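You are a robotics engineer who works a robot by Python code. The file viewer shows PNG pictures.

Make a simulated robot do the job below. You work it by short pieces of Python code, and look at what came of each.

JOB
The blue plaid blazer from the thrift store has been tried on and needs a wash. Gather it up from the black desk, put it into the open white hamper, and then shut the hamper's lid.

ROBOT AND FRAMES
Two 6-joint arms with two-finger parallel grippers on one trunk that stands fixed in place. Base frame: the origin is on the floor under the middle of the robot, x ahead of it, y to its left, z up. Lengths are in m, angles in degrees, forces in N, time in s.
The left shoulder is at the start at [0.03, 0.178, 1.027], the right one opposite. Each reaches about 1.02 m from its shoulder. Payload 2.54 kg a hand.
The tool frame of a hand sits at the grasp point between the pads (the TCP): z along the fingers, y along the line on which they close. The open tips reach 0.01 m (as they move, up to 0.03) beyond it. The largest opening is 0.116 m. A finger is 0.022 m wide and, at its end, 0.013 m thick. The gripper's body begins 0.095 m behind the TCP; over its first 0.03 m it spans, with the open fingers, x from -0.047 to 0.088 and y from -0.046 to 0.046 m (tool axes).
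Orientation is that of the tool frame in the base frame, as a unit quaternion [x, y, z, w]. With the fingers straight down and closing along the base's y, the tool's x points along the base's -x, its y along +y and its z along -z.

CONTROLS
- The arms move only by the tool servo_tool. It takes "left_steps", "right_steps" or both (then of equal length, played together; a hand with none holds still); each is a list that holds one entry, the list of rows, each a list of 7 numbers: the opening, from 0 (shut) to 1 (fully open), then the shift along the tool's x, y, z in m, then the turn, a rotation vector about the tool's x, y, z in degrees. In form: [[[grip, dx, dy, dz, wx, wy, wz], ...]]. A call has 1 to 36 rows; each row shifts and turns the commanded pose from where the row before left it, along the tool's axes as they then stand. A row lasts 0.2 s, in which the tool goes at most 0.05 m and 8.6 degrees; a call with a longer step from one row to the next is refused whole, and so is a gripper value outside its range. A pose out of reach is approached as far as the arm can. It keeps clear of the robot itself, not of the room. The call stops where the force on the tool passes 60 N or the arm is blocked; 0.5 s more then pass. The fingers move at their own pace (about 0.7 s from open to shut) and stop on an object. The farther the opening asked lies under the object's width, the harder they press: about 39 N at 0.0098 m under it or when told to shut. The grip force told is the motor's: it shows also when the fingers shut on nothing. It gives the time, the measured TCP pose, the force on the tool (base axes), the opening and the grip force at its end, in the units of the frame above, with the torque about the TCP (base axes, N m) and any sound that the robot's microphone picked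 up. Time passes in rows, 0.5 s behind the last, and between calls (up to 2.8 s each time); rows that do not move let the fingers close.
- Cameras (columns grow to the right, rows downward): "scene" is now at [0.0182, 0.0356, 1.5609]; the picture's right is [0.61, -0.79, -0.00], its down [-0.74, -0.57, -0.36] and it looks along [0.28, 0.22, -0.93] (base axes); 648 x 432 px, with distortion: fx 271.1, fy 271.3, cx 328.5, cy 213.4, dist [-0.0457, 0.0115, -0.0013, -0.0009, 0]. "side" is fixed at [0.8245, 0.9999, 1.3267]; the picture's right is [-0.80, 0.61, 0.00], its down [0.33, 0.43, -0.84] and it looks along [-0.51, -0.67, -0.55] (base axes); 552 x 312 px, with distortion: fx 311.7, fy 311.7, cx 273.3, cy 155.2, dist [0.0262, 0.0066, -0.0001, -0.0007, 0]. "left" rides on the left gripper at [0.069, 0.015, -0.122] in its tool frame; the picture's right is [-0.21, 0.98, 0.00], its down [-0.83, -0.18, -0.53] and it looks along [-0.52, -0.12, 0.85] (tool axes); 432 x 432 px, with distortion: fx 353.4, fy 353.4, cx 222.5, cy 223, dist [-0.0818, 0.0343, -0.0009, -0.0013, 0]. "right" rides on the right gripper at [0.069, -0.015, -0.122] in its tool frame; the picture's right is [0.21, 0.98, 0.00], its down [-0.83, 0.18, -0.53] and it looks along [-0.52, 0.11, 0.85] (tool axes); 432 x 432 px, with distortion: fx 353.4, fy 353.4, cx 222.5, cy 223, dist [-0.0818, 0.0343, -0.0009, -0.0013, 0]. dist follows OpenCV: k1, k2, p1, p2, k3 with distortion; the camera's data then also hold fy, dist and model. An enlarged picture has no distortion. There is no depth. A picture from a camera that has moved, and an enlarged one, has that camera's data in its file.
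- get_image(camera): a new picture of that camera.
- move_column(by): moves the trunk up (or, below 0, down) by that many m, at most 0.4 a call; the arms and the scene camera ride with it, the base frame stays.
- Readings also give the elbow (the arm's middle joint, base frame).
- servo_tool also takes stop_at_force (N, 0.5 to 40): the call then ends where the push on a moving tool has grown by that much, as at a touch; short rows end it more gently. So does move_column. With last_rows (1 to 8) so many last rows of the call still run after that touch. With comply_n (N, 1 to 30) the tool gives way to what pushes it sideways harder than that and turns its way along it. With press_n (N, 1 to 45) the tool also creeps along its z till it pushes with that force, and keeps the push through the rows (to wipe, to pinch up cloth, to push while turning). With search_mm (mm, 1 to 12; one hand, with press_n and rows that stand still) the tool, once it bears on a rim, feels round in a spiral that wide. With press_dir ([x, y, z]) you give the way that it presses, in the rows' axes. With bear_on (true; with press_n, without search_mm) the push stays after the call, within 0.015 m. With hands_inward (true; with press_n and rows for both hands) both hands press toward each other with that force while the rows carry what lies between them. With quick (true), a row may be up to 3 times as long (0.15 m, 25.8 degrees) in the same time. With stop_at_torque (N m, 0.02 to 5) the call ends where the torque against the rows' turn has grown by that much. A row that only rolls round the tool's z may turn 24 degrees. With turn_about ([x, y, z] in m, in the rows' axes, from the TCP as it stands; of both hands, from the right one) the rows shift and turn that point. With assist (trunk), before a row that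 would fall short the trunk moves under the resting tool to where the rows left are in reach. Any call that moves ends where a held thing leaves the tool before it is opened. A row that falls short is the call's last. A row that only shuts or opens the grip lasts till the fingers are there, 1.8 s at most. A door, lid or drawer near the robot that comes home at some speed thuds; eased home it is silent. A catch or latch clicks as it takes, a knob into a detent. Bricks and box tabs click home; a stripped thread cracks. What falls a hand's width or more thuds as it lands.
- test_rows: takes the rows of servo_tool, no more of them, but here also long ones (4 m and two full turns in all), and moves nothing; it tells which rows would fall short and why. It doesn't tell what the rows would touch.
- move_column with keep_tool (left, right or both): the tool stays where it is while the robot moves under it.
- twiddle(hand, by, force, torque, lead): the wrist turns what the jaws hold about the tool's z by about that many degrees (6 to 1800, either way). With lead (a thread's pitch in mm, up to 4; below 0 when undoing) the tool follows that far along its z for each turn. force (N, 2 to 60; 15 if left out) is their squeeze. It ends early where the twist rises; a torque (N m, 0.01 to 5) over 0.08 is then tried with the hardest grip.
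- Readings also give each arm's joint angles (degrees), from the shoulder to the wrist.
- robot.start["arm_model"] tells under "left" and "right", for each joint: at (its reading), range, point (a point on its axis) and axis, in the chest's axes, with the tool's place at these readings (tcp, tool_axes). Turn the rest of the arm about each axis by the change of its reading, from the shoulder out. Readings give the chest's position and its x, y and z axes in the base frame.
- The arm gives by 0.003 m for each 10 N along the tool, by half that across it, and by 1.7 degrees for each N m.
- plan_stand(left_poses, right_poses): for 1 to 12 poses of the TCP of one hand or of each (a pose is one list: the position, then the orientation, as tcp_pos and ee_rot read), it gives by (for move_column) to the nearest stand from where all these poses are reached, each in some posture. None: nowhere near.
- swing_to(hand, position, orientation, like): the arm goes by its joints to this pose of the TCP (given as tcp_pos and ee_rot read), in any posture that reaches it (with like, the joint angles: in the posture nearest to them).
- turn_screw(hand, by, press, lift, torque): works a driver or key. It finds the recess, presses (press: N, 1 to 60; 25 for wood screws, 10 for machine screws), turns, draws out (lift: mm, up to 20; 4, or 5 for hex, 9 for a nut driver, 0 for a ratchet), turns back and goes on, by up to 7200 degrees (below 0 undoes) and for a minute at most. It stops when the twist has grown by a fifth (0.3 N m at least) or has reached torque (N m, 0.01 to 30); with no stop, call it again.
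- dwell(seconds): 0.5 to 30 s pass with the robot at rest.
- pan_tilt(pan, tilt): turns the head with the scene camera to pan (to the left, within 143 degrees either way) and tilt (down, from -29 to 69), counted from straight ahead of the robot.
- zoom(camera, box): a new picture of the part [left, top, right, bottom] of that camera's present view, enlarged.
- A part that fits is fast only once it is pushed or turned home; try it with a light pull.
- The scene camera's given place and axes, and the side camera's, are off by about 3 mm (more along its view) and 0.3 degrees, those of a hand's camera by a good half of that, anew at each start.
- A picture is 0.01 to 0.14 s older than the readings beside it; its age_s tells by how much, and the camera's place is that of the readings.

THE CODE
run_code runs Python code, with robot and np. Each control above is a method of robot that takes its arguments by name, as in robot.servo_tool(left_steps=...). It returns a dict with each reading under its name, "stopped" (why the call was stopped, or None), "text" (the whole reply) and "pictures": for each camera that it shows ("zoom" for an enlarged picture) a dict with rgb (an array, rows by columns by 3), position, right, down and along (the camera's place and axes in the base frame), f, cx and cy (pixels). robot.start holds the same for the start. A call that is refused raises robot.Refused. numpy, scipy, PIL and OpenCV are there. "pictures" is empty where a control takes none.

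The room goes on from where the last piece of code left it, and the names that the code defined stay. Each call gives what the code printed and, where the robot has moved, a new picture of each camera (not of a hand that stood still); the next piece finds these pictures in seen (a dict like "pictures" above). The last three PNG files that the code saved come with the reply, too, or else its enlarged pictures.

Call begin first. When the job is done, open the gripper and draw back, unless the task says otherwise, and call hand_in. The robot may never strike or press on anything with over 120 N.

Request:
begin()

```text
The code runs in /workdir/runs/start0.
time: 0.0
left_tcp_pos: [0.4704, 0.3832, 0.9653]
left_ee_rot: [0.0, 1.0, -0.001, -0.002]
left_force: [0.1, 0.2, 0.3]
left_wrist_torque: [0.0, -0.01, 0.0]
left_width: 0.1159
left_grasp_force: 0.2
left_joint angles: [25.2, 15.6, 0.0, 118.2, 0.0, 89.9, -25.2]
left_elbow: [0.1159, 0.2179, 1.3662]
right_tcp_pos: [0.5537, -0.0935, 1.0516]
right_ee_rot: [0.001, 1.0, 0.0, -0.001]
right_force: [-0.1, -0.1, 0.3]
right_wrist_torque: [-0.02, 0.02, -0.01]
right_width: 0.1159
right_grasp_force: 0.1
right_joint angles: [-9.2, 17.6, 0.0, 101.4, 0.0, 89.9, 9.2]
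right_elbow: [0.1356, -0.1602, 1.3599]
trunk travel left (down, up): [-0.075, 0.465]
chest position: [0.0035, -0.0001, 1.0252]
chest axes: [[1.0, 0.0, -0.0027], [0.0, 1.0, -0.0008], [0.0027, 0.0008, 1.0]]
head pan, tilt: [37.9, 68.8]
at 0 s; pictures: scene, right, left, side
```

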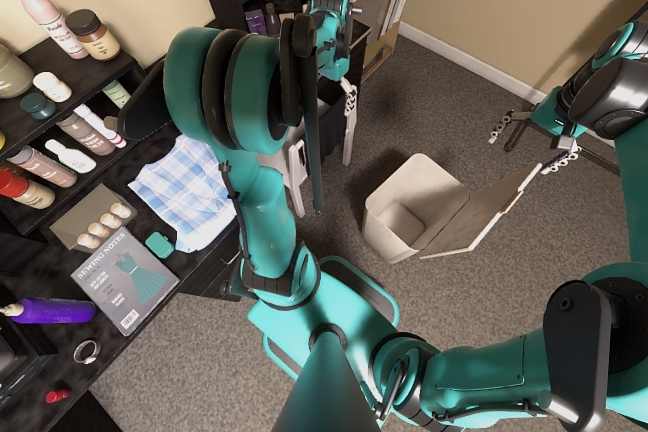

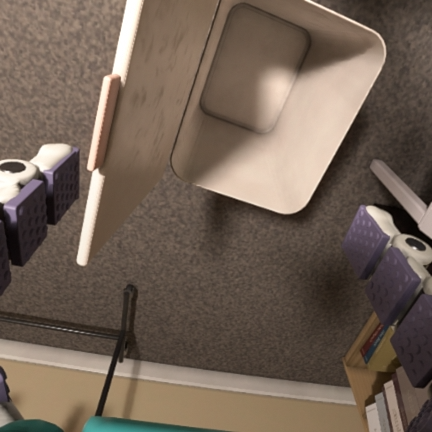

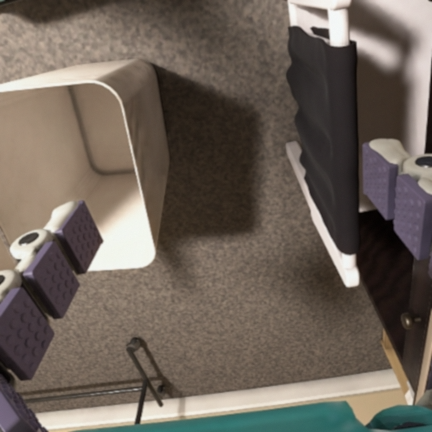

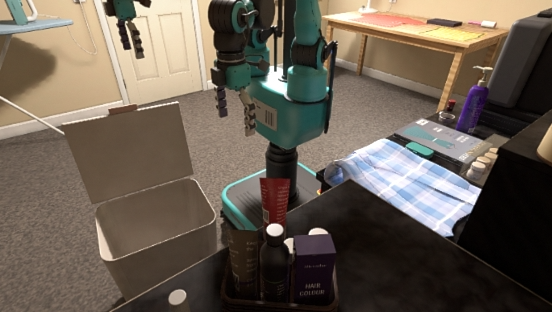

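```python
import json
print({k:v for k,v in robot.start.items() if k not in('pictures','text')})
for c,p in robot.start['pictures'].items():
    print(c,{k:v for k,v in p.items() if k!='rgb'})
from PIL import Image
def sv(p,n):
    Image.fromarray(p['rgb']).save(n)
z=robot.zoom(camera='scene',box=[90,90,300,300]);sv(z['pictures']['zoom'],'a.png');print(z['text'])
z=robot.zoom(camera='side',box=[300,110,510,260]);sv(z['pictures']['zoom'],'b.png')
z=robot.zoom(camera='side',box=[40,80,260,312]);sv(z['pictures']['zoom'],'c.png')
```

```text
{'stopped': None, 'time': 0.0, 'left_tcp_pos': [0.4704, 0.3832, 0.9653], 'left_ee_rot': [0.0, 1.0, -0.001, -0.002], 'left_force': [0.1, 0.2, 0.3], 'left_wrist_torque': [0.0, -0.01, 0.0], 'left_width': 0.1159, 'left_grasp_force': 0.2, 'left_joint angles': [25.2, 15.6, 0.0, 118.2, 0.0, 89.9, -25.2], 'left_elbow': [0.1159, 0.2179, 1.3662], 'right_tcp_pos': [0.5537, -0.0935, 1.0516], 'right_ee_rot': [0.001, 1.0, 0.0, -0.001], 'right_force': [-0.1, -0.1, 0.3], 'right_wrist_torque': [-0.02, 0.02, -0.01], 'right_width': 0.1159, 'right_grasp_force': 0.1, 'right_joint angles': [-9.2, 17.6, 0.0, 101.4, 0.0, 89.9, 9.2], 'right_elbow': [0.1356, -0.1602, 1.3599], 'trunk travel left (down, up)': [-0.075, 0.465], 'chest position': [0.0035, -0.0001, 1.0252], 'chest axes': [[1.0, 0.0, -0.0027], [0.0, 1.0, -0.0008], [0.0027, 0.0008, 1.0]], 'head pan, tilt': [37.9, 68.8], 'arm_model': {'left': {'at': [25.2, 15.58, 0.0, 118.22, 0.04, 89.91, -25.2], 'range': [[-129.0, 129.0], [-52.0, 84.0], [0.0, 0.0], [28.0, 167.0], [-164.0, 164.0], [-115.0, 115.0], [-172.0, 172.0]], 'point': [[0.0277, 0.1775, -0.1622], [0.0273, 0.1773, 0.0015], [0.0528, 0.1894, 0.1038], [0.1123, 0.2175, 0.3424], [0.373, 0.3401, 0.1888], [0.4634, 0.3827, 0.1891], [0.4637, 0.3827, 0.1241]],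 'axis': [[-0.0027, -0.0008, 1.0], [0.0, 0.0, 0.0], [0.0, 0.0, 0.0], [0.0, 0.0, 0.0], [-0.9048, -0.4258, -0.0027], [-0.4258, 0.9048, -0.0011], [-0.0044, -0.0009, 1.0]], 'slides': [False, False, False, False, False, False, False], 'tcp': [0.4645, 0.3829, -0.0559], 'tool_axes': [[-1.0, 0.0, -0.0044], [0.0, 1.0, 0.0009], [0.0044, 0.0009, -1.0]]}, 'right': {'at': [-9.22, 17.64, 0.0, 101.39, -0.02, 89.9, 9.22], 'range': [[-129.0, 129.0], [-52.0, 84.0], [0.0, 0.0], [28.0, 167.0], [-164.0, 164.0], [-115.0, 115.0], [-172.0, 172.0]], 'point': [[0.0277, -0.1788, -0.1625], [0.0273, -0.1789, 0.0013], [0.0587, -0.1739, 0.1024], [0.1321, -0.162, 0.3385], [0.4481, -0.1107, 0.2749], [0.5468, -0.0947, 0.2752], [0.5471, -0.0947, 0.2102]], 'axis': [[0.0027, 0.0008, -1.0], [0.0, 0.0, 0.0], [0.0, 0.0, 0.0], [0.0, 0.0, 0.0], [0.9871, 0.1602, 0.0027], [-0.1602, 0.9871, 0.0], [0.0044, 0.0007, -1.0]], 'slides': [False, False, False, False, False, False, False], 'tcp': [0.5479, -0.0946, 0.0302], 'tool_axes': [[-1.0, 0.0001, -0.0044], [0.0001, 1.0, 0.0007], [0.0044, 0.0007, -1.0]]}}}
scene {'position': array([0.0182, 0.0356, 1.5609]), 'right': array([ 0.6149, -0.7886, -0.001 ]), 'down': array([-0.736 , -0.5734, -0.36  ]), 'along': array([ 0.2833,  0.2221, -0.933 ]), 'f': 271.1, 'cx': 328.5, 'cy': 213.4, 'fy': 271.3, 'dist': array([-0.0457,  0.0115, -0.0013, -0.0009,  0.    ]), 'model': 'radial', 'age_s': 0.031}
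right {'position': array([ 0.4838, -0.1072,  1.1722]), 'right': array([-2.138e-01,  9.769e-01,  3.000e-04]), 'down': array([0.8258, 0.1805, 0.5344]), 'along': array([ 0.522 ,  0.1144, -0.8452]), 'f': 353.4, 'cx': 222.5, 'cy': 223.0, 'fy': 353.4, 'dist': array([-0.0818,  0.0343, -0.0009, -0.0013,  0.    ]), 'model': 'radial', 'age_s': 0.039}
left {'position': array([0.4001, 0.3989, 1.0888]), 'right': array([ 0.2144,  0.9767, -0.0026]), 'down': array([ 0.8268, -0.1801,  0.533 ]), 'along': array([ 0.5202, -0.1163, -0.8461]), 'f': 353.4, 'cx': 222.5, 'cy': 223.0, 'fy': 353.4, 'dist': array([-0.0818,  0.0343, -0.0009, -0.0013,  0.    ]), 'model': 'radial', 'age_s': 0.04}
side {'position': array([0.8245, 0.9999, 1.3267]), 'right': array([-0.795 ,  0.6066,  0.    ]), 'down': array([ 0.3318,  0.4348, -0.8372]), 'along': array([-0.5078, -0.6656, -0.547 ]), 'f': 311.7, 'cx': 273.3, 'cy': 155.2, 'fy': 311.7, 'dist': array([ 0.0262,  0.0066, -0.0001, -0.0007,  0.    ]), 'model': 'radial', 'age_s': 0.079}
2.01 times; it has an f, cx and cy of its own
at 0 s; pictures: a.png, b.png, c.png
```

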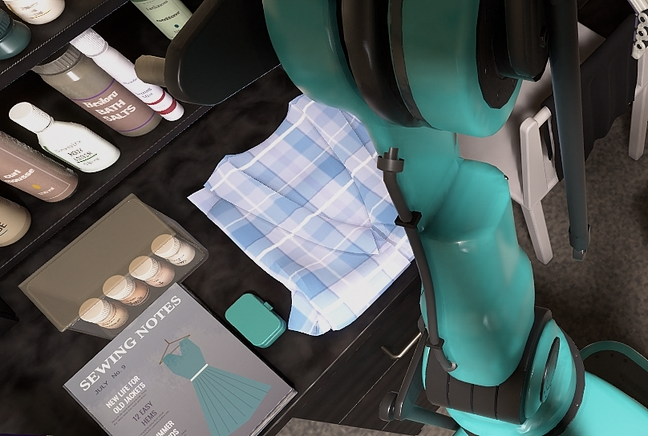

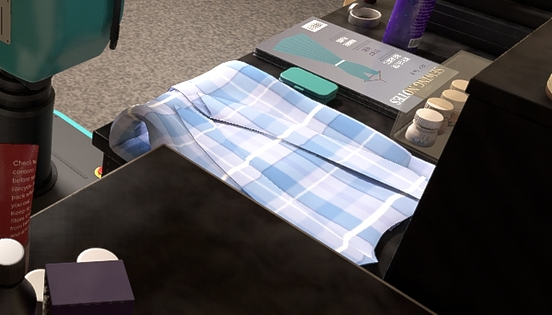

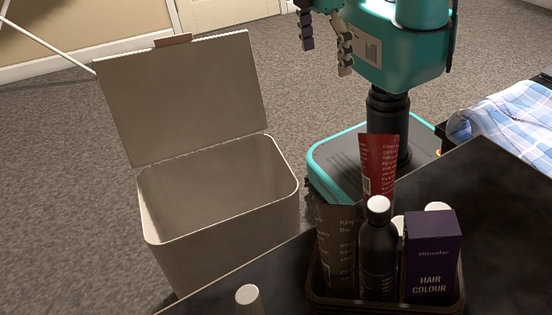

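```python
import cv2
from scipy.spatial.transform import Rotation as Rot
np.set_printoptions(precision=3,suppress=True)
def ray(p,u,v):
    f=p['f'];fy=p.get('fy',f)
    if 'dist' in p and p['dist'] is not None:
        K=np.array([[f,0,p['cx']],[0,fy,p['cy']],[0,0,1.]])
        x,y=cv2.undistortPoints(np.array([[[u,v]]],float),K,np.array(p['dist'],float))[0,0]
    else: x,y=(u-p['cx'])/f,(v-p['cy'])/fy
    d=x*np.array(p['right'])+y*np.array(p['down'])+np.array(p['along'])
    return np.array(p['position']),d/np.linalg.norm(d)
def onz(p,u,v,z):
    o,d=ray(p,u,v);return o+d*(z-o[2])/d[2]
def tri(*obs):
    A=np.zeros((3,3));b=np.zeros(3);R=[ray(*o) for o in obs]
    for o,d in R:
        M=np.eye(3)-np.outer(d,d);A+=M;b+=M@o
    x=np.linalg.solve(A,b)
    return x,[round(float(np.linalg.norm(np.cross(x-o,d))),4) for o,d in R]
def proj(p,X):
    r=np.array(X)-p['position'];z=r@p['along'];x=r@p['right']/z;y=r@p['down']/z
    if p.get('dist') is not None:
        k1,k2,p1,p2,k3=p['dist'];r2=x*x+y*y;s=1+k1*r2+k2*r2*r2
        x,y=x*s+2*p1*x*y+p2*(r2+2*x*x),y*s+p1*(r2+2*y*y)+2*p2*x*y
    return np.array([p['f']*x+p['cx'],p.get('fy',p['f'])*y+p['cy']])
S=robot.start['pictures']
zs=robot.zoom(camera='scene',box=[90,90,300,300])['pictures']['zoom']
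zd=robot.zoom(camera='side',box=[300,110,510,260])['pictures']['zoom']
print('green case',tri((zs,254,319),(zd,308,80)))
print('mag corner',tri((zs,297,393),(zd,256,48)))
print('jar4',tri((zs,166,245),(zd,429,118)))
for n,(u,v) in dict(a=(188,197),b=(228,156),c=(302,95),d=(288,328),e=(340,330),f=(414,258)).items(): print(n,onz(zs,u,v,0.76))
print('hamper')
zh=robot.zoom(camera='scene',box=[340,130,570,283])['pictures']['zoom'];sv(zh,'a.png')
zh2=robot.zoom(camera='side',box=[40,80,260,312])['pictures']['zoom'];sv(zh2,'b.png')
Image.fromarray(S['right']['rgb']).resize((864,864)).save('c.png')
```

```text
green case (array([-0.139,  0.575,  0.755]), [0.0031, 0.0031])
mag corner (array([-0.176,  0.448,  0.745]), [0.0004, 0.0004])
jar4 (array([-0.141,  0.758,  0.78 ]), [0.0033, 0.0033])
a [-0.073  0.824  0.76 ]
b [0.017 0.835 0.76 ]
c [0.177 0.832 0.76 ]
d [-0.118  0.524  0.76 ]
e [-0.072  0.46   0.76 ]
f [0.078 0.455 0.76 ]
hamper
at 0 s; pictures: a.png, b.png, c.png
```

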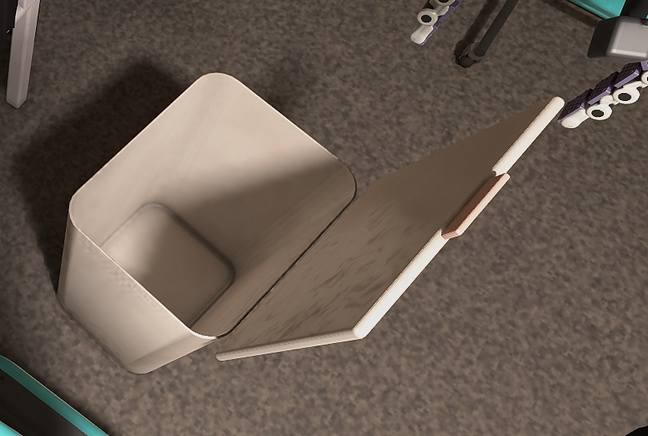

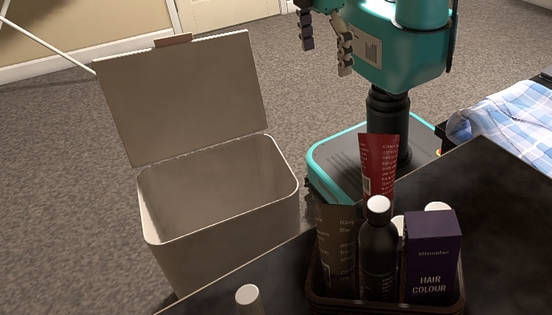

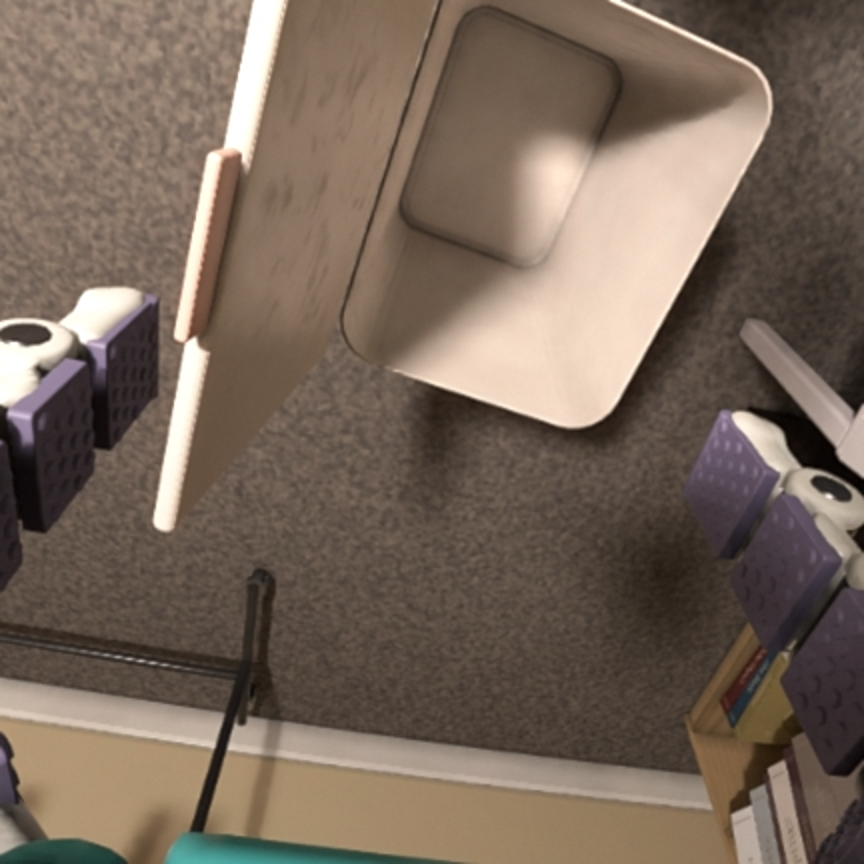

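```python
R_=S['right'];L_=S['left']
print('lid top far',tri((zh,558,101),(zh2,93,60),(R_,83,261)))
print('lid top near',tri((zh,359,335),(zh2,248,31)))
print('tab far',tri((zh,505,176),(zh2,155,40),(R_,92,168)))
print('tab near',tri((zh,449,238),(zh2,191,34),(R_,112,76)))
print('lid bottom near',tri((zh,218,357),(zh2,268,130)))
print('rim far left',tri((zh,213,73),(zh2,150,243),(R_,293,213),(L_,151,264)))
print('rim near left',tri((zh,70,208),(zh2,297,187),(R_,383,45),(L_,115,88)))
for z in (0.45,0.5,0.55):
  print(z,[onz(zh,u,v,z) for u,v in [(213,73),(70,208),(210,337),(356,185)]])
```

```text
lid top far (array([ 0.81 , -0.228,  0.81 ]), [0.0019, 0.006, 0.0044])
lid top near (array([ 0.412, -0.175,  0.807]), [0.0015, 0.0015])
tab far (array([ 0.658, -0.211,  0.833]), [0.0015, 0.0033, 0.0022])
tab near (array([ 0.562, -0.198,  0.827]), [0.0061, 0.0079, 0.0026])
lid bottom near (array([ 0.424, -0.117,  0.477]), [0.0012, 0.0012])
rim far left (array([0.847, 0.14 , 0.482]), [0.008, 0.0058, 0.0032, 0.003])
rim near left (array([0.48 , 0.192, 0.485]), [0.0032, 0.0057, 0.0052, 0.0077])
0.45 [array([0.866, 0.15 , 0.45 ]), array([0.497, 0.199, 0.45 ]), array([ 0.453, -0.095,  0.45 ]), array([ 0.824, -0.152,  0.45 ])]
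0.5 [array([0.828, 0.144, 0.5  ]), array([0.476, 0.192, 0.5  ]), array([ 0.433, -0.089,  0.5  ]), array([ 0.787, -0.143,  0.5  ])]
0.55 [array([0.79 , 0.139, 0.55 ]), array([0.454, 0.185, 0.55 ]), array([ 0.414, -0.083,  0.55 ]), array([ 0.751, -0.135,  0.55 ])]
at 0 s; pictures: none, as the robot has not moved
```

```python
state={}
def upd(r):
    for k,v in r.items():
        if k not in('pictures','text'): state[k]=v
    return r
upd(robot.start)
def pose(h): return np.array(state[h+'_tcp_pos']),Rot.from_quat(state[h+'_ee_rot'])
def rows_to(p0,R0,p1,R1,g,step=0.03,ang=6.0,n=None):
    p1=np.array(p1,float)
    rv=(R0.inv()*R1).as_rotvec()
    if n is None: n=max(1,int(np.ceil(max(np.linalg.norm(p1-p0)/step,np.degrees(np.linalg.norm(rv))/ang))))
    rows=[];R=R0
    for i in range(n):
        d=R.inv().apply((p1-p0)/n)
        rows.append([g,*map(float,d),*map(float,np.degrees(rv/n))])
        R=R*Rot.from_rotvec(rv/n)
    return rows
grip={'left':1.0,'right':1.0}
def show(r,h):
    print('t',r['time'],'stop',r['stopped'],h,np.array(r[h+'_tcp_pos']),r[h+'_ee_rot'],'F',r[h+'_force'],'w',r[h+'_width'],'gf',r[h+'_grasp_force'],'elb',r[h+'_elbow'],'J',r[h+'_joint angles'])
def move(h,p,R=None,g=None,step=0.03,ang=6.0,test=False,**kw):
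    p0,R0=pose(h)
    if R is None: R=R0
    if g is None: g=grip[h]
    rows=rows_to(p0,R0,p,R,g,step,ang)
    if test:
        r=robot.test_rows(**{h+'_steps':[rows[:36]]});print(r['text']);return r
    grip[h]=g
    for i in range(0,len(rows),36):
        r=upd(robot.servo_tool(**{h+'_steps':[rows[i:i+36]]},**kw))
        if r['stopped']: break
    show(r,h);return r
DOWN=Rot.from_quat([0,1,0,0])
def down(yaw): return Rot.from_euler('z',yaw,degrees=True)*DOWN
r=move('left',[0.5,0.15,1.0],DOWN);print(r['text'])
r=upd(robot.pan_tilt(pan=80,tilt=52))
```

```text
t 2.9 stop None left [0.499 0.152 1.   ] [-0.002, 1.0, -0.002, 0.0] F [0.2, -0.2, -1.0] w 0.1159 gf 0.0 elb [0.0951, 0.1751, 1.3749] J [-3.2, 10.6, 0.0, 112.9, 0.0, 89.7, 3.2]
time: 2.9
left_tcp_pos: [0.4994, 0.1525, 0.9996]
left_ee_rot: [-0.002, 1.0, -0.002, 0.0]
left_force: [0.2, -0.2, -1.0]
left_wrist_torque: [0.01, 0.03, 0.0]
left_width: 0.1159
left_grasp_force: 0.0
left_joint angles: [-3.2, 10.6, 0.0, 112.9, 0.0, 89.7, 3.2]
left_elbow: [0.0951, 0.1751, 1.3749]
right_tcp_pos: [0.5536, -0.094, 1.0516]
right_ee_rot: [0.001, 1.0, -0.001, -0.001]
right_force: [0.6, -0.3, 0.0]
right_wrist_torque: [0.0, -0.01, -0.02]
right_width: 0.1159
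right_grasp_force: 0.0
right_joint angles: [-9.3, 17.7, 0.0, 101.4, -0.1, 90.0, 9.3]
right_elbow: [0.1356, -0.1602, 1.3599]
left joints allow a turn about the tool's z of: [170.0, -160.0]
trunk travel left (down, up): [-0.075, 0.465]
chest position: [0.0029, 0.0002, 1.0256]
chest axes: [[1.0, 0.0, -0.0027], [0.0, 1.0, -0.0002], [0.0027, 0.0002, 1.0]]
head pan, tilt: [37.9, 68.8]
at 4 s; pictures: scene, left, side
```

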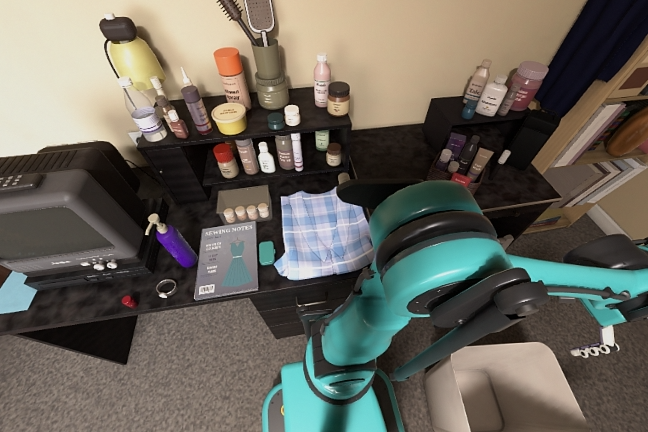

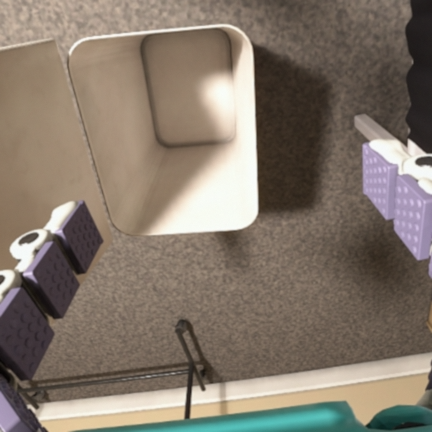

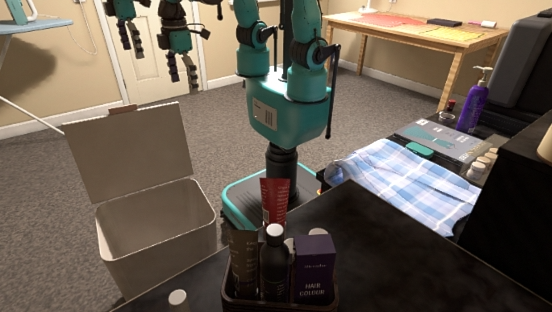

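```python
r=move('left',[0.78,0.17,0.98],DOWN)
zs=robot.zoom(camera='scene',box=[230,140,440,310])['pictures']['zoom'];sv(zs,'a.png')
```

```text
t 9.3 stop None left [0.783 0.165 0.981] [0.0, 1.0, 0.002, 0.002] F [0.4, 0.5, 1.5] w 0.1159 gf 0.2 elb [0.353, 0.173, 1.1954] J [-1.2, 65.7, 0.0, 84.2, -0.3, 89.6, 1.2]
at 9 s; pictures: scene, left, side, a.png
```

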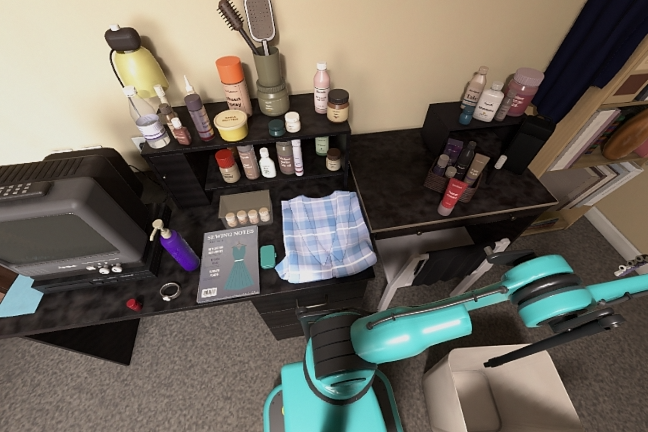

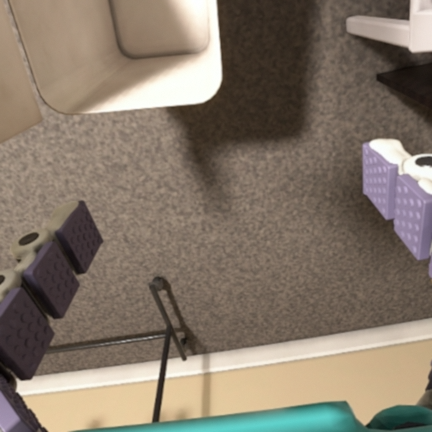

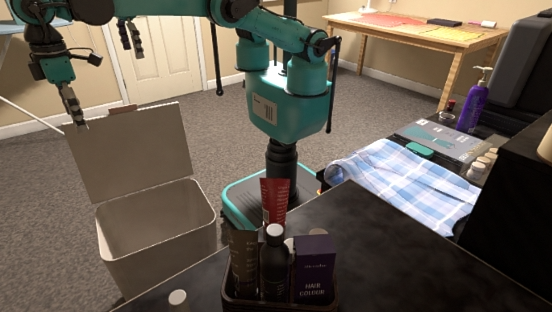

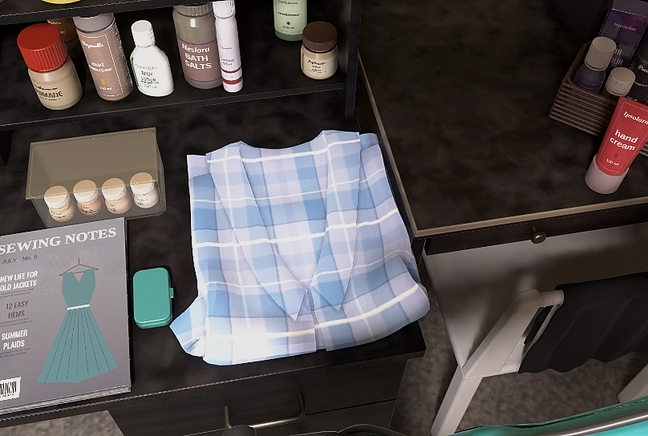

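```python
zd=robot.zoom(camera='side',box=[300,120,490,250])['pictures']['zoom'];sv(zd,'b.png')
print('table corner',tri((zs,417,235),(S['side'],350,179)))
print('desk corner',tri((zs,425,350),(S['side'],316,172)))
for n,(u,v) in dict(a=(188,156),b=(240,142),c=(378,134),d=(170,325),e=(215,364),f=(428,312),mid=(300,250),case=(153,296)).items(): print(n,onz(zs,u,v,0.745))
zs2=robot.zoom(camera='scene',box=[260,180,395,290])['pictures']['zoom'];sv(zs2,'a.png')
```

```text
table corner (array([0.236, 0.582, 0.797]), [0.0012, 0.0012])
desk corner (array([0.218, 0.438, 0.73 ]), [0.0037, 0.0037])
a [-0.077  0.834  0.745]
b [0.011 0.849 0.745]
c [0.242 0.825 0.745]
d [-0.123  0.532  0.745]
e [-0.068  0.464  0.745]
f [0.231 0.488 0.745]
mid [0.073 0.62  0.745]
case [-0.144  0.581  0.745]
at 9 s; pictures: b.png, a.png
```

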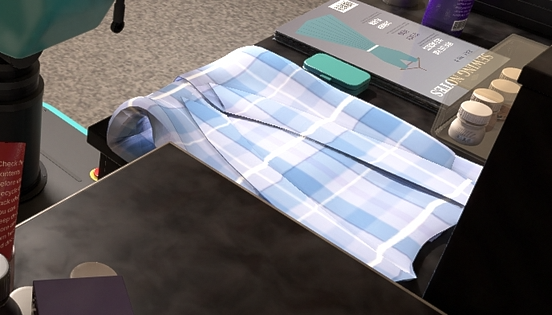

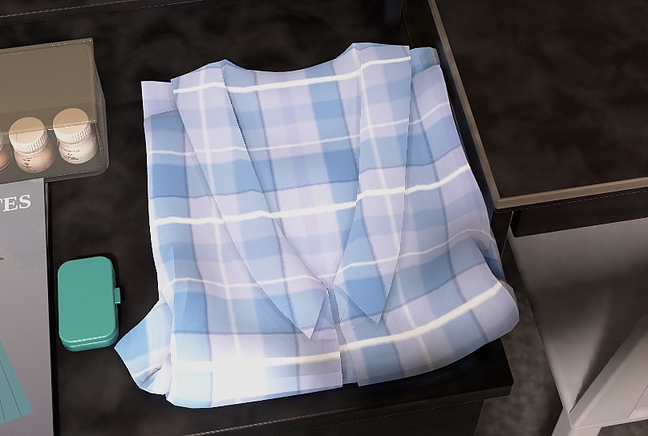

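```python
r=move('left',[0.50,0.20,1.05],DOWN)
r=move('left',[0.36,0.46,1.05],down(40))
r=move('left',[0.08,0.60,1.03],down(90))
move('left',[0.08,0.67,0.73],down(90),test=True)
```

```text
t 12.1 stop None left [0.497 0.202 1.051] [0.0, 1.0, 0.002, 0.003] F [-0.1, 0.3, 0.2] w 0.1159 gf 0.1 elb [0.0777, 0.1814, 1.389] J [2.8, 8.0, 0.0, 106.2, -0.3, 89.6, -2.7]
t 14.9 stop None left [0.358 0.46  1.049] [-0.34, 0.941, 0.001, -0.005] F [0.5, -0.2, -0.1] w 0.1159 gf 0.0 elb [0.0429, 0.1895, 1.3846] J [40.6, 2.9, 0.0, 105.7, -0.2, 90.3, -0.9]
t 17.7 stop None left [0.084 0.6   1.029] [0.707, -0.707, 0.003, -0.002] F [0.3, 0.7, -0.8] w 0.1159 gf 0.0 elb [0.0337, 0.1922, 1.3847] J [83.2, 2.6, 0.0, 109.3, 0.5, 89.8, 6.8]
every row is in reach
at 18 s; pictures: scene, left, side
```

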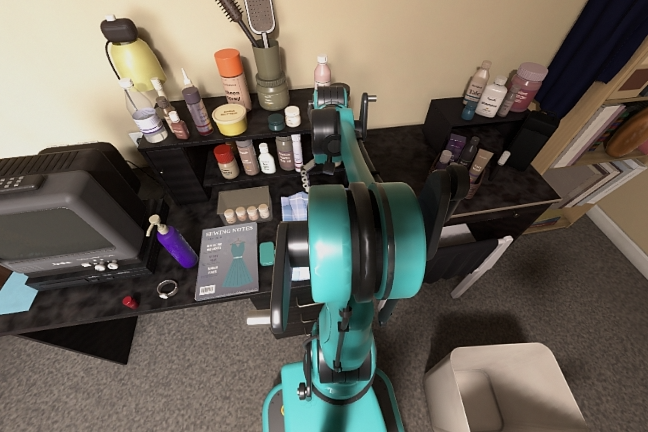

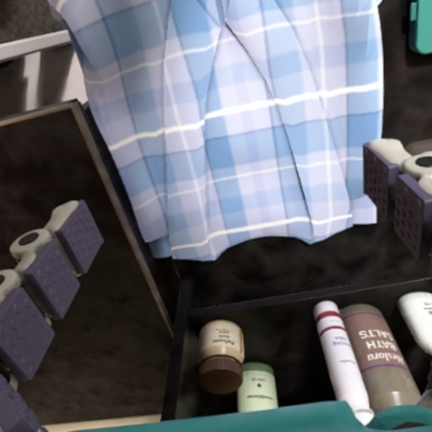

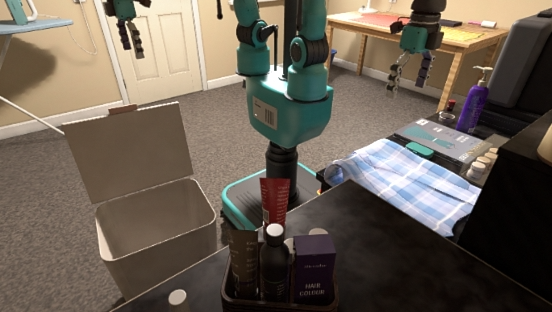

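```python
Lp=seen['left']
print('collar R',tri((Lp,211,259),(zs2,353,43)))
print('collar L',tri((Lp,311,243),(zs2,225,61)))
print('V',tri((Lp,224,22),(zs2,330,288)))
print('corner',tri((Lp,376,222),(zs2,141,81)))
print('shelf',tri((Lp,191,312),(zs,347,86)))
r=move('left',[0.075,0.665,0.83],down(90),step=0.025)
```

```text
collar R (array([0.139, 0.786, 0.816]), [0.0006, 0.0006])
collar L (array([0.012, 0.827, 0.767]), [0.0015, 0.0015])
V (array([0.072, 0.546, 0.762]), [0.0002, 0.0002])
corner (array([-0.076,  0.815,  0.765]), [0.003, 0.003])
shelf (array([0.217, 0.954, 0.735]), [0.0027, 0.0027])
t 20.2 stop None left [0.072 0.666 0.829] [-0.706, 0.708, 0.002, 0.0] F [0.2, -0.3, 0.3] w 0.1159 gf 0.1 elb [0.0458, 0.3629, 1.336] J [85.1, 31.7, 0.0, 141.6, -0.1, 89.9, 4.9]
at 20 s; pictures: scene, left, side
```

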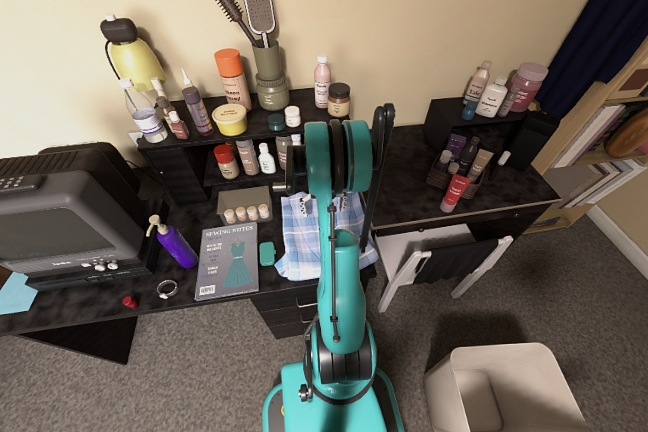

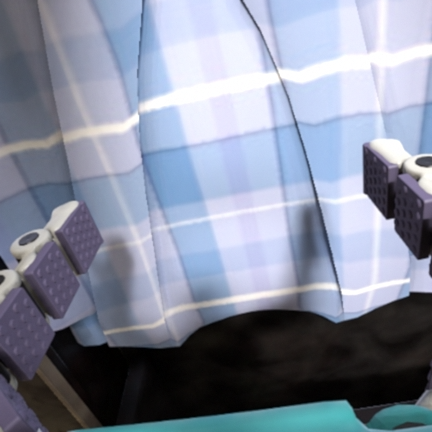

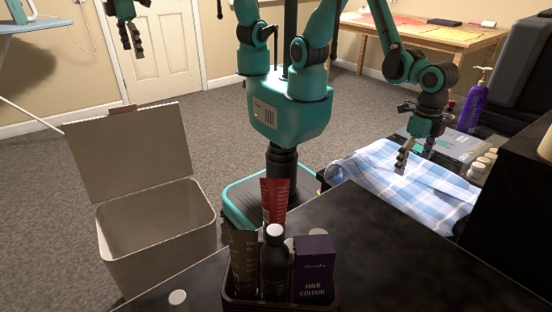

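```python
r=move('left',[0.073,0.665,0.725],down(90),step=0.005,stop_at_force=5);print(r['text'])
```

```text
t 24.3 stop stopped in row 18 (left hand): the force on the tool changed by as much as was asked; the commanded pose now lies on the row's line, as far along as the tool got left [0.073 0.664 0.754] [-0.707, 0.707, 0.001, -0.001] F [0.6, 0.7, 4.2] w 0.1159 gf 0.1 elb [0.0506, 0.4144, 1.2941] J [85.0, 42.4, 0.0, 153.1, -0.1, 90.0, 5.0]
time: 24.3
left_tcp_pos: [0.0735, 0.6637, 0.7544]
left_ee_rot: [-0.707, 0.707, 0.001, -0.001]
left_force: [0.6, 0.7, 4.2]
left_wrist_torque: [-0.03, 0.01, 0.02]
left_width: 0.1159
left_grasp_force: 0.1
left_joint angles: [85.0, 42.4, 0.0, 153.1, -0.1, 90.0, 5.0]
left_elbow: [0.0506, 0.4144, 1.2941]
right_tcp_pos: [0.5527, -0.0926, 1.0525]
right_ee_rot: [0.001, 1.0, -0.001, -0.001]
right_force: [0.1, 0.1, 0.8]
right_wrist_torque: [-0.05, -0.02, 0.02]
right_width: 0.1159
right_grasp_force: 0.1
right_joint angles: [-9.2, 18.0, 0.0, 102.2, 0.0, 90.0, 9.2]
right_elbow: [0.1378, -0.1604, 1.3687]
left joints allow a turn about the tool's z of: [170.0, -160.0]
trunk travel left (down, up): [-0.08, 0.46]
chest position: [0.0027, 0.0027, 1.0306]
chest axes: [[1.0, 0.0, -0.0018], [0.0, 1.0, -0.0015], [0.0018, 0.0015, 1.0]]
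head pan, tilt: [79.9, 52.1]
stopped in row 18 (left hand): the force on the tool changed by as much as was asked; the commanded pose now lies on the row's line, as far along as the tool got
at 24 s; pictures: scene, left, side
```

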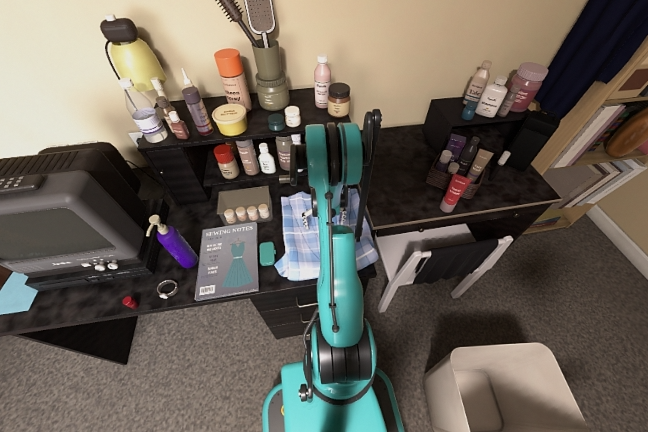

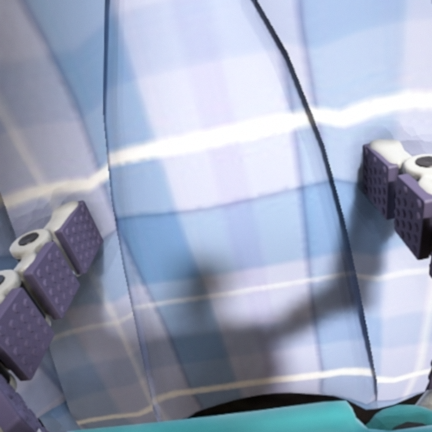

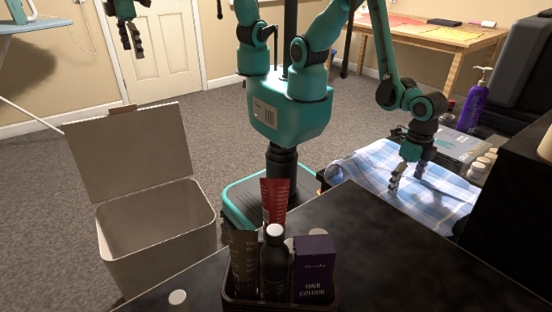

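```python
rows=[[1,0,0,0,0,0,0]]*3+[[float(g),0,0,0,0,0,0] for g in np.linspace(0.93,0,15)]+[[0,0,0,0,0,0,0]]*3
r=upd(robot.servo_tool(left_steps=[rows],press_n=8));grip['left']=0.0;show(r,'left')
zd=robot.zoom(camera='side',box=[300,110,490,250])['pictures']['zoom'];sv(zd,'b.png')
```

```text
t 29.9 stop None left [0.074 0.664 0.771] [-0.706, 0.708, -0.004, -0.002] F [-1.3, -1.9, 8.8] w 0.0039 gf 38.7 elb [0.0489, 0.4041, 1.3024] J [85.1, 40.1, 0.0, 150.5, 0.2, 90.3, 4.7]
at 30 s; pictures: scene, left, side, b.png
```

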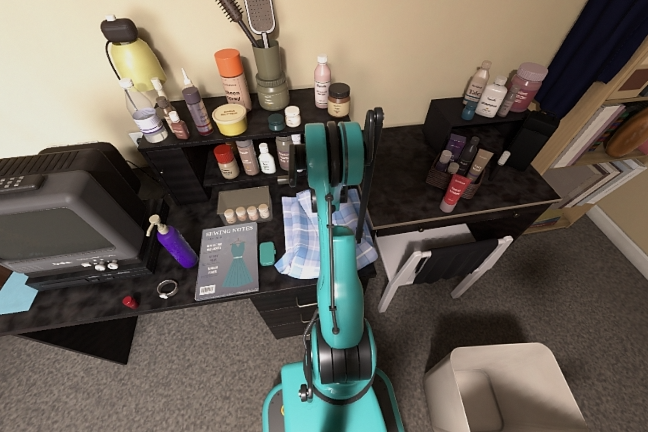

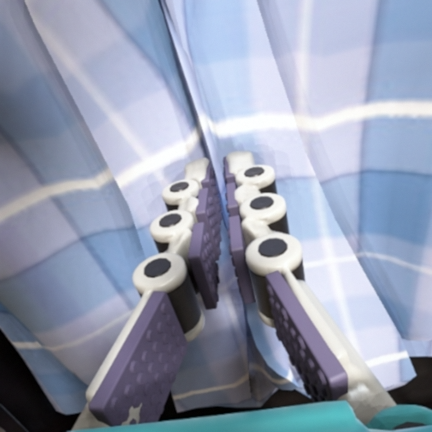

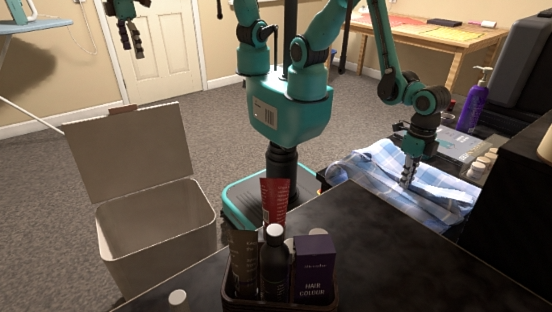

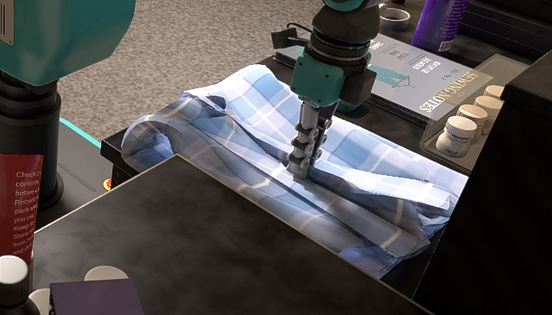

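```python
r=move('left',[0.08,0.655,0.89],down(90),step=0.012)
zd=robot.zoom(camera='side',box=[290,80,510,250])['pictures']['zoom'];sv(zd,'b.png')
```

```text
t 33.6 stop None left [0.08  0.655 0.888] [0.709, -0.705, -0.005, -0.001] F [-1.6, 0.7, -0.7] w 0.0032 gf 41.8 elb [0.0449, 0.3133, 1.3568] J [84.2, 22.8, 0.0, 133.1, -0.3, 89.5, 6.1]
at 34 s; pictures: scene, left, side, b.png
```

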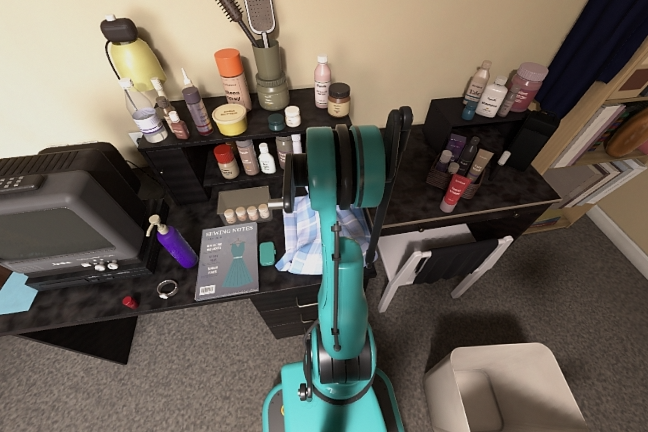

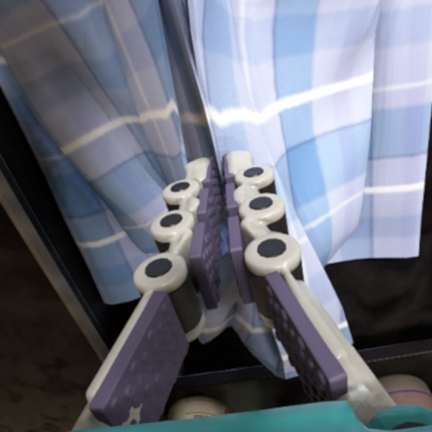

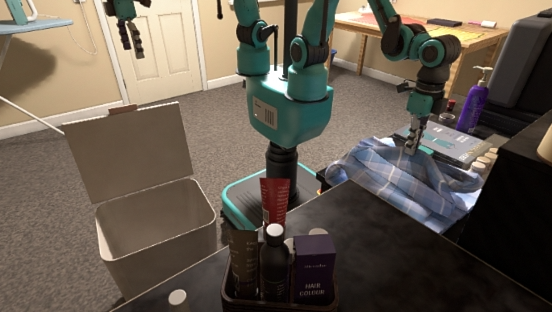

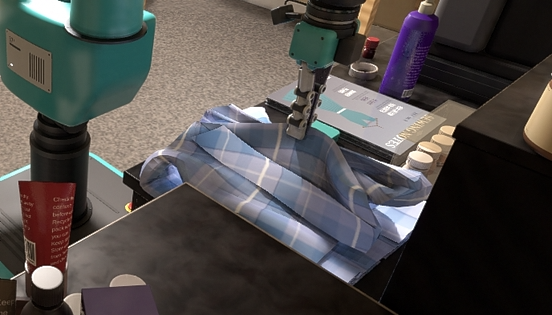

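```python
r=move('left',[0.10,0.63,1.08],down(90),step=0.012)
zd=robot.zoom(camera='side',box=[260,20,520,250])['pictures']['zoom'];sv(zd,'b.png')
```

```text
t 35.7 stop stopped in row 2 (left hand): the held thing left the tool; the commanded pose is now the measured one left [0.08  0.655 0.888] [0.709, -0.705, -0.005, -0.001] F [-0.6, 0.0, 0.0] w 0.0 gf 32.1 elb [0.0449, 0.3133, 1.3568] J [84.1, 22.8, 0.0, 133.0, -0.3, 89.5, 6.2]
at 36 s; pictures: scene, left, side, b.png
```

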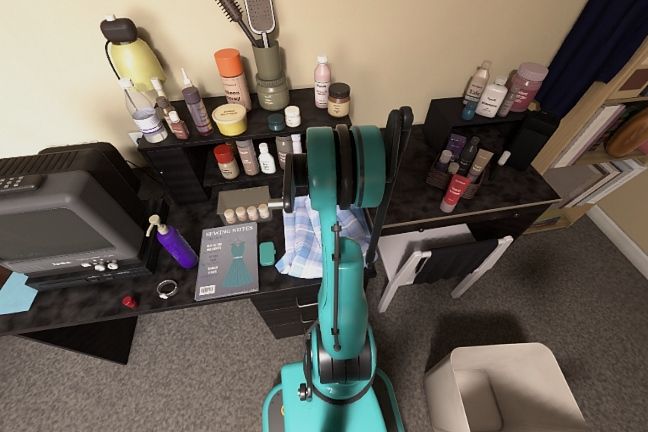

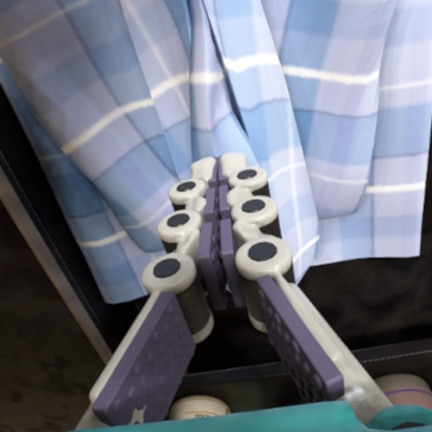

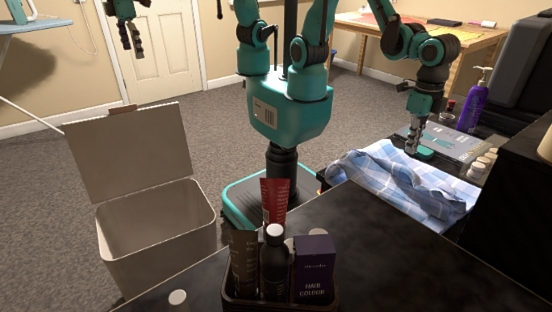

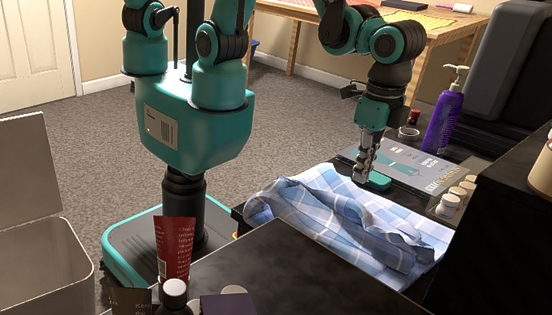

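```python
r=move('left',[0.08,0.58,1.0],down(90),g=1.0)
A=robot.get_image(camera='left')['pictures']['left']
r=move('left',[0.16,0.52,1.0],down(90),g=1.0)
B=robot.get_image(camera='left')['pictures']['left']
Image.fromarray(np.hstack([A['rgb'],B['rgb']])).resize((1728,864),Image.LANCZOS).save('a.png')
zd=robot.zoom(camera='side',box=[305,125,490,250])['pictures']['zoom'];sv(zd,'b.png')
```

```text
t 37.5 stop None left [0.08  0.581 1.001] [-0.707, 0.708, 0.0, -0.001] F [0.0, 0.0, -0.2] w 0.1157 gf 0.1 elb [0.0307, 0.1853, 1.3861] J [83.1, 1.4, 0.0, 115.0, 0.0, 90.1, 6.7]
t 39.0 stop None left [0.159 0.52  0.998] [0.708, -0.706, -0.001, 0.001] F [0.1, 0.1, 0.4] w 0.1157 gf 0.0 elb [0.0154, 0.1475, 1.3843] J [69.4, -5.3, 0.0, 114.8, -0.1, 90.0, 20.9]
at 39 s; pictures: scene, left, side, a.png, b.png
```

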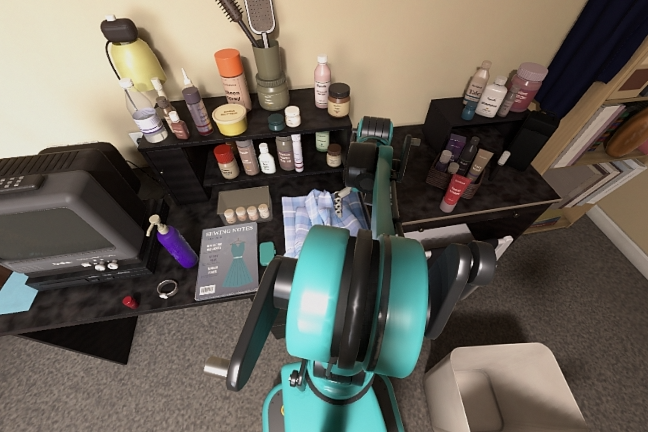

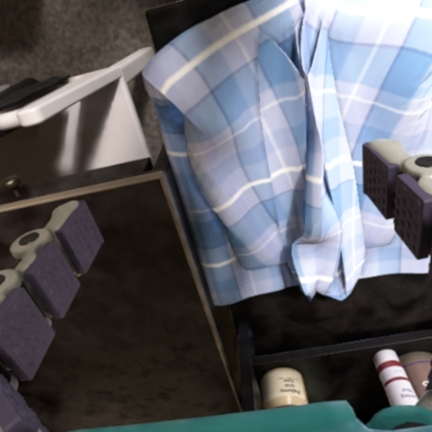

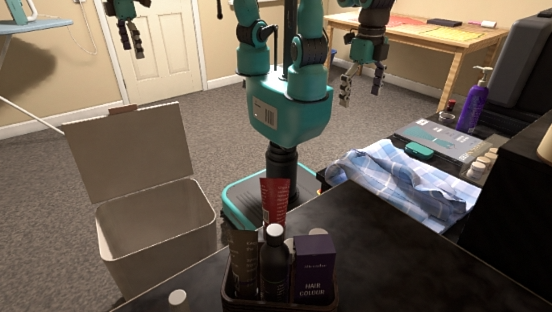

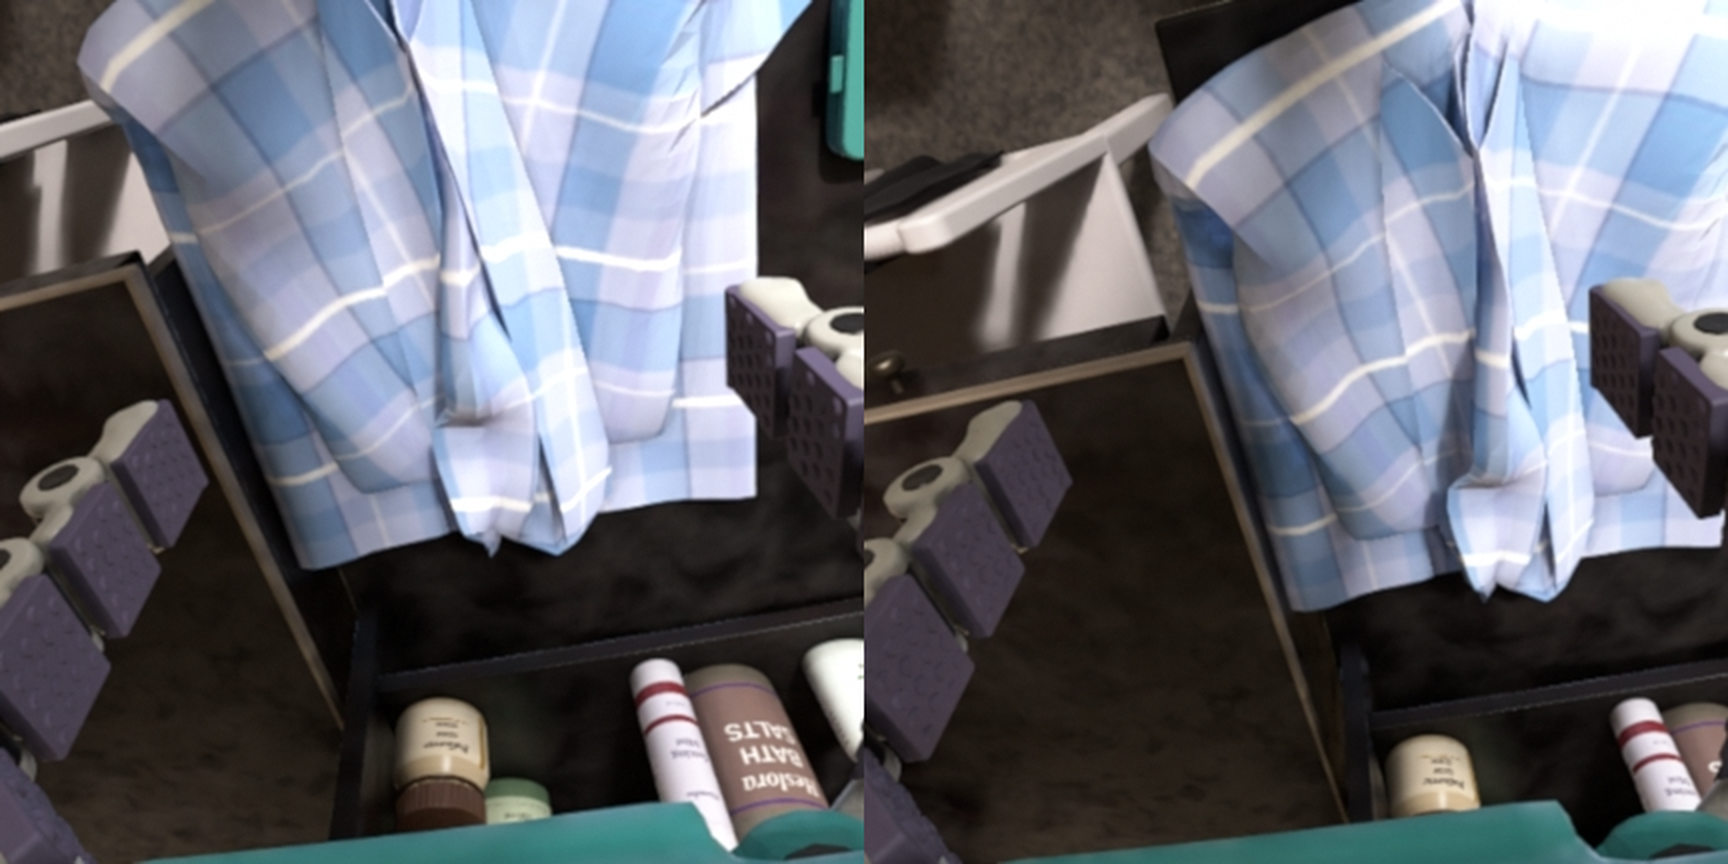

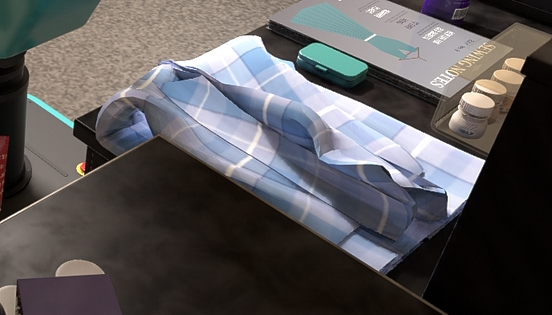

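```python
def tAB(a,b): return tri((A,a[0]/2,a[1]/2),(B,(b[0]-864)/2,b[1]/2))
print('ridge stripe',tAB((452,280),(1492,356)))
print('lapel stripe',tAB((555,252),(1555,325)))
print('left lapel stripe',tAB((385,290),(1410,352)))
print('collar',tAB((440,425),(1452,487)))
print('collar2',tAB((610,470),(1592,522)))
print('V',tAB((410,50),(1476,152)))
print('thin stripe',tAB((470,380),(1497,440)))
print('hem',tAB((303,568),(1293,610)))
```

```text
ridge stripe (array([0.085, 0.62 , 0.798]), [0.0003, 0.0003])
lapel stripe (array([0.029, 0.644, 0.722]), [0.0021, 0.0021])
left lapel stripe (array([0.123, 0.631, 0.755]), [0.0014, 0.0014])
collar (array([0.111, 0.706, 0.783]), [0.0014, 0.0014])
collar2 (array([0.016, 0.782, 0.75 ]), [0.0012, 0.0012])
V (array([0.081, 0.521, 0.788]), [0.0003, 0.0003])
thin stripe (array([0.086, 0.672, 0.798]), [0.0016, 0.0016])
hem (array([0.232, 0.813, 0.756]), [0.0008, 0.0008])
at 39 s; pictures: none, as the robot has not moved
```

```python
r=move('left',[0.072,0.65,0.86],down(90),g=1.0)
r=move('left',[0.072,0.65,0.735],down(90),step=0.005,stop_at_force=6)
zd=robot.zoom(camera='side',box=[305,110,490,250])['pictures']['zoom'];sv(zd,'b.png')
```

```text
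t 41.1 stop None left [0.074 0.648 0.862] [-0.705, 0.709, -0.001, 0.002] F [0.5, 0.5, 0.4] w 0.1157 gf 0.0 elb [0.0413, 0.3257, 1.3504] J [85.2, 25.2, 0.0, 138.1, 0.3, 89.8, 4.6]
t 46.5 stop stopped in row 25 (left hand): the force on the tool changed by as much as was asked; the commanded pose now lies on the row's line, as far along as the tool got left [0.072 0.652 0.751] [0.709, -0.705, 0.001, -0.001] F [0.1, -0.1, 3.9] w 0.116 gf 1.3 elb [0.0484, 0.4152, 1.2946] J [85.3, 42.0, 0.0, 155.1, 0.1, 89.8, 5.0]
at 47 s; pictures: scene, left, side, b.png
```

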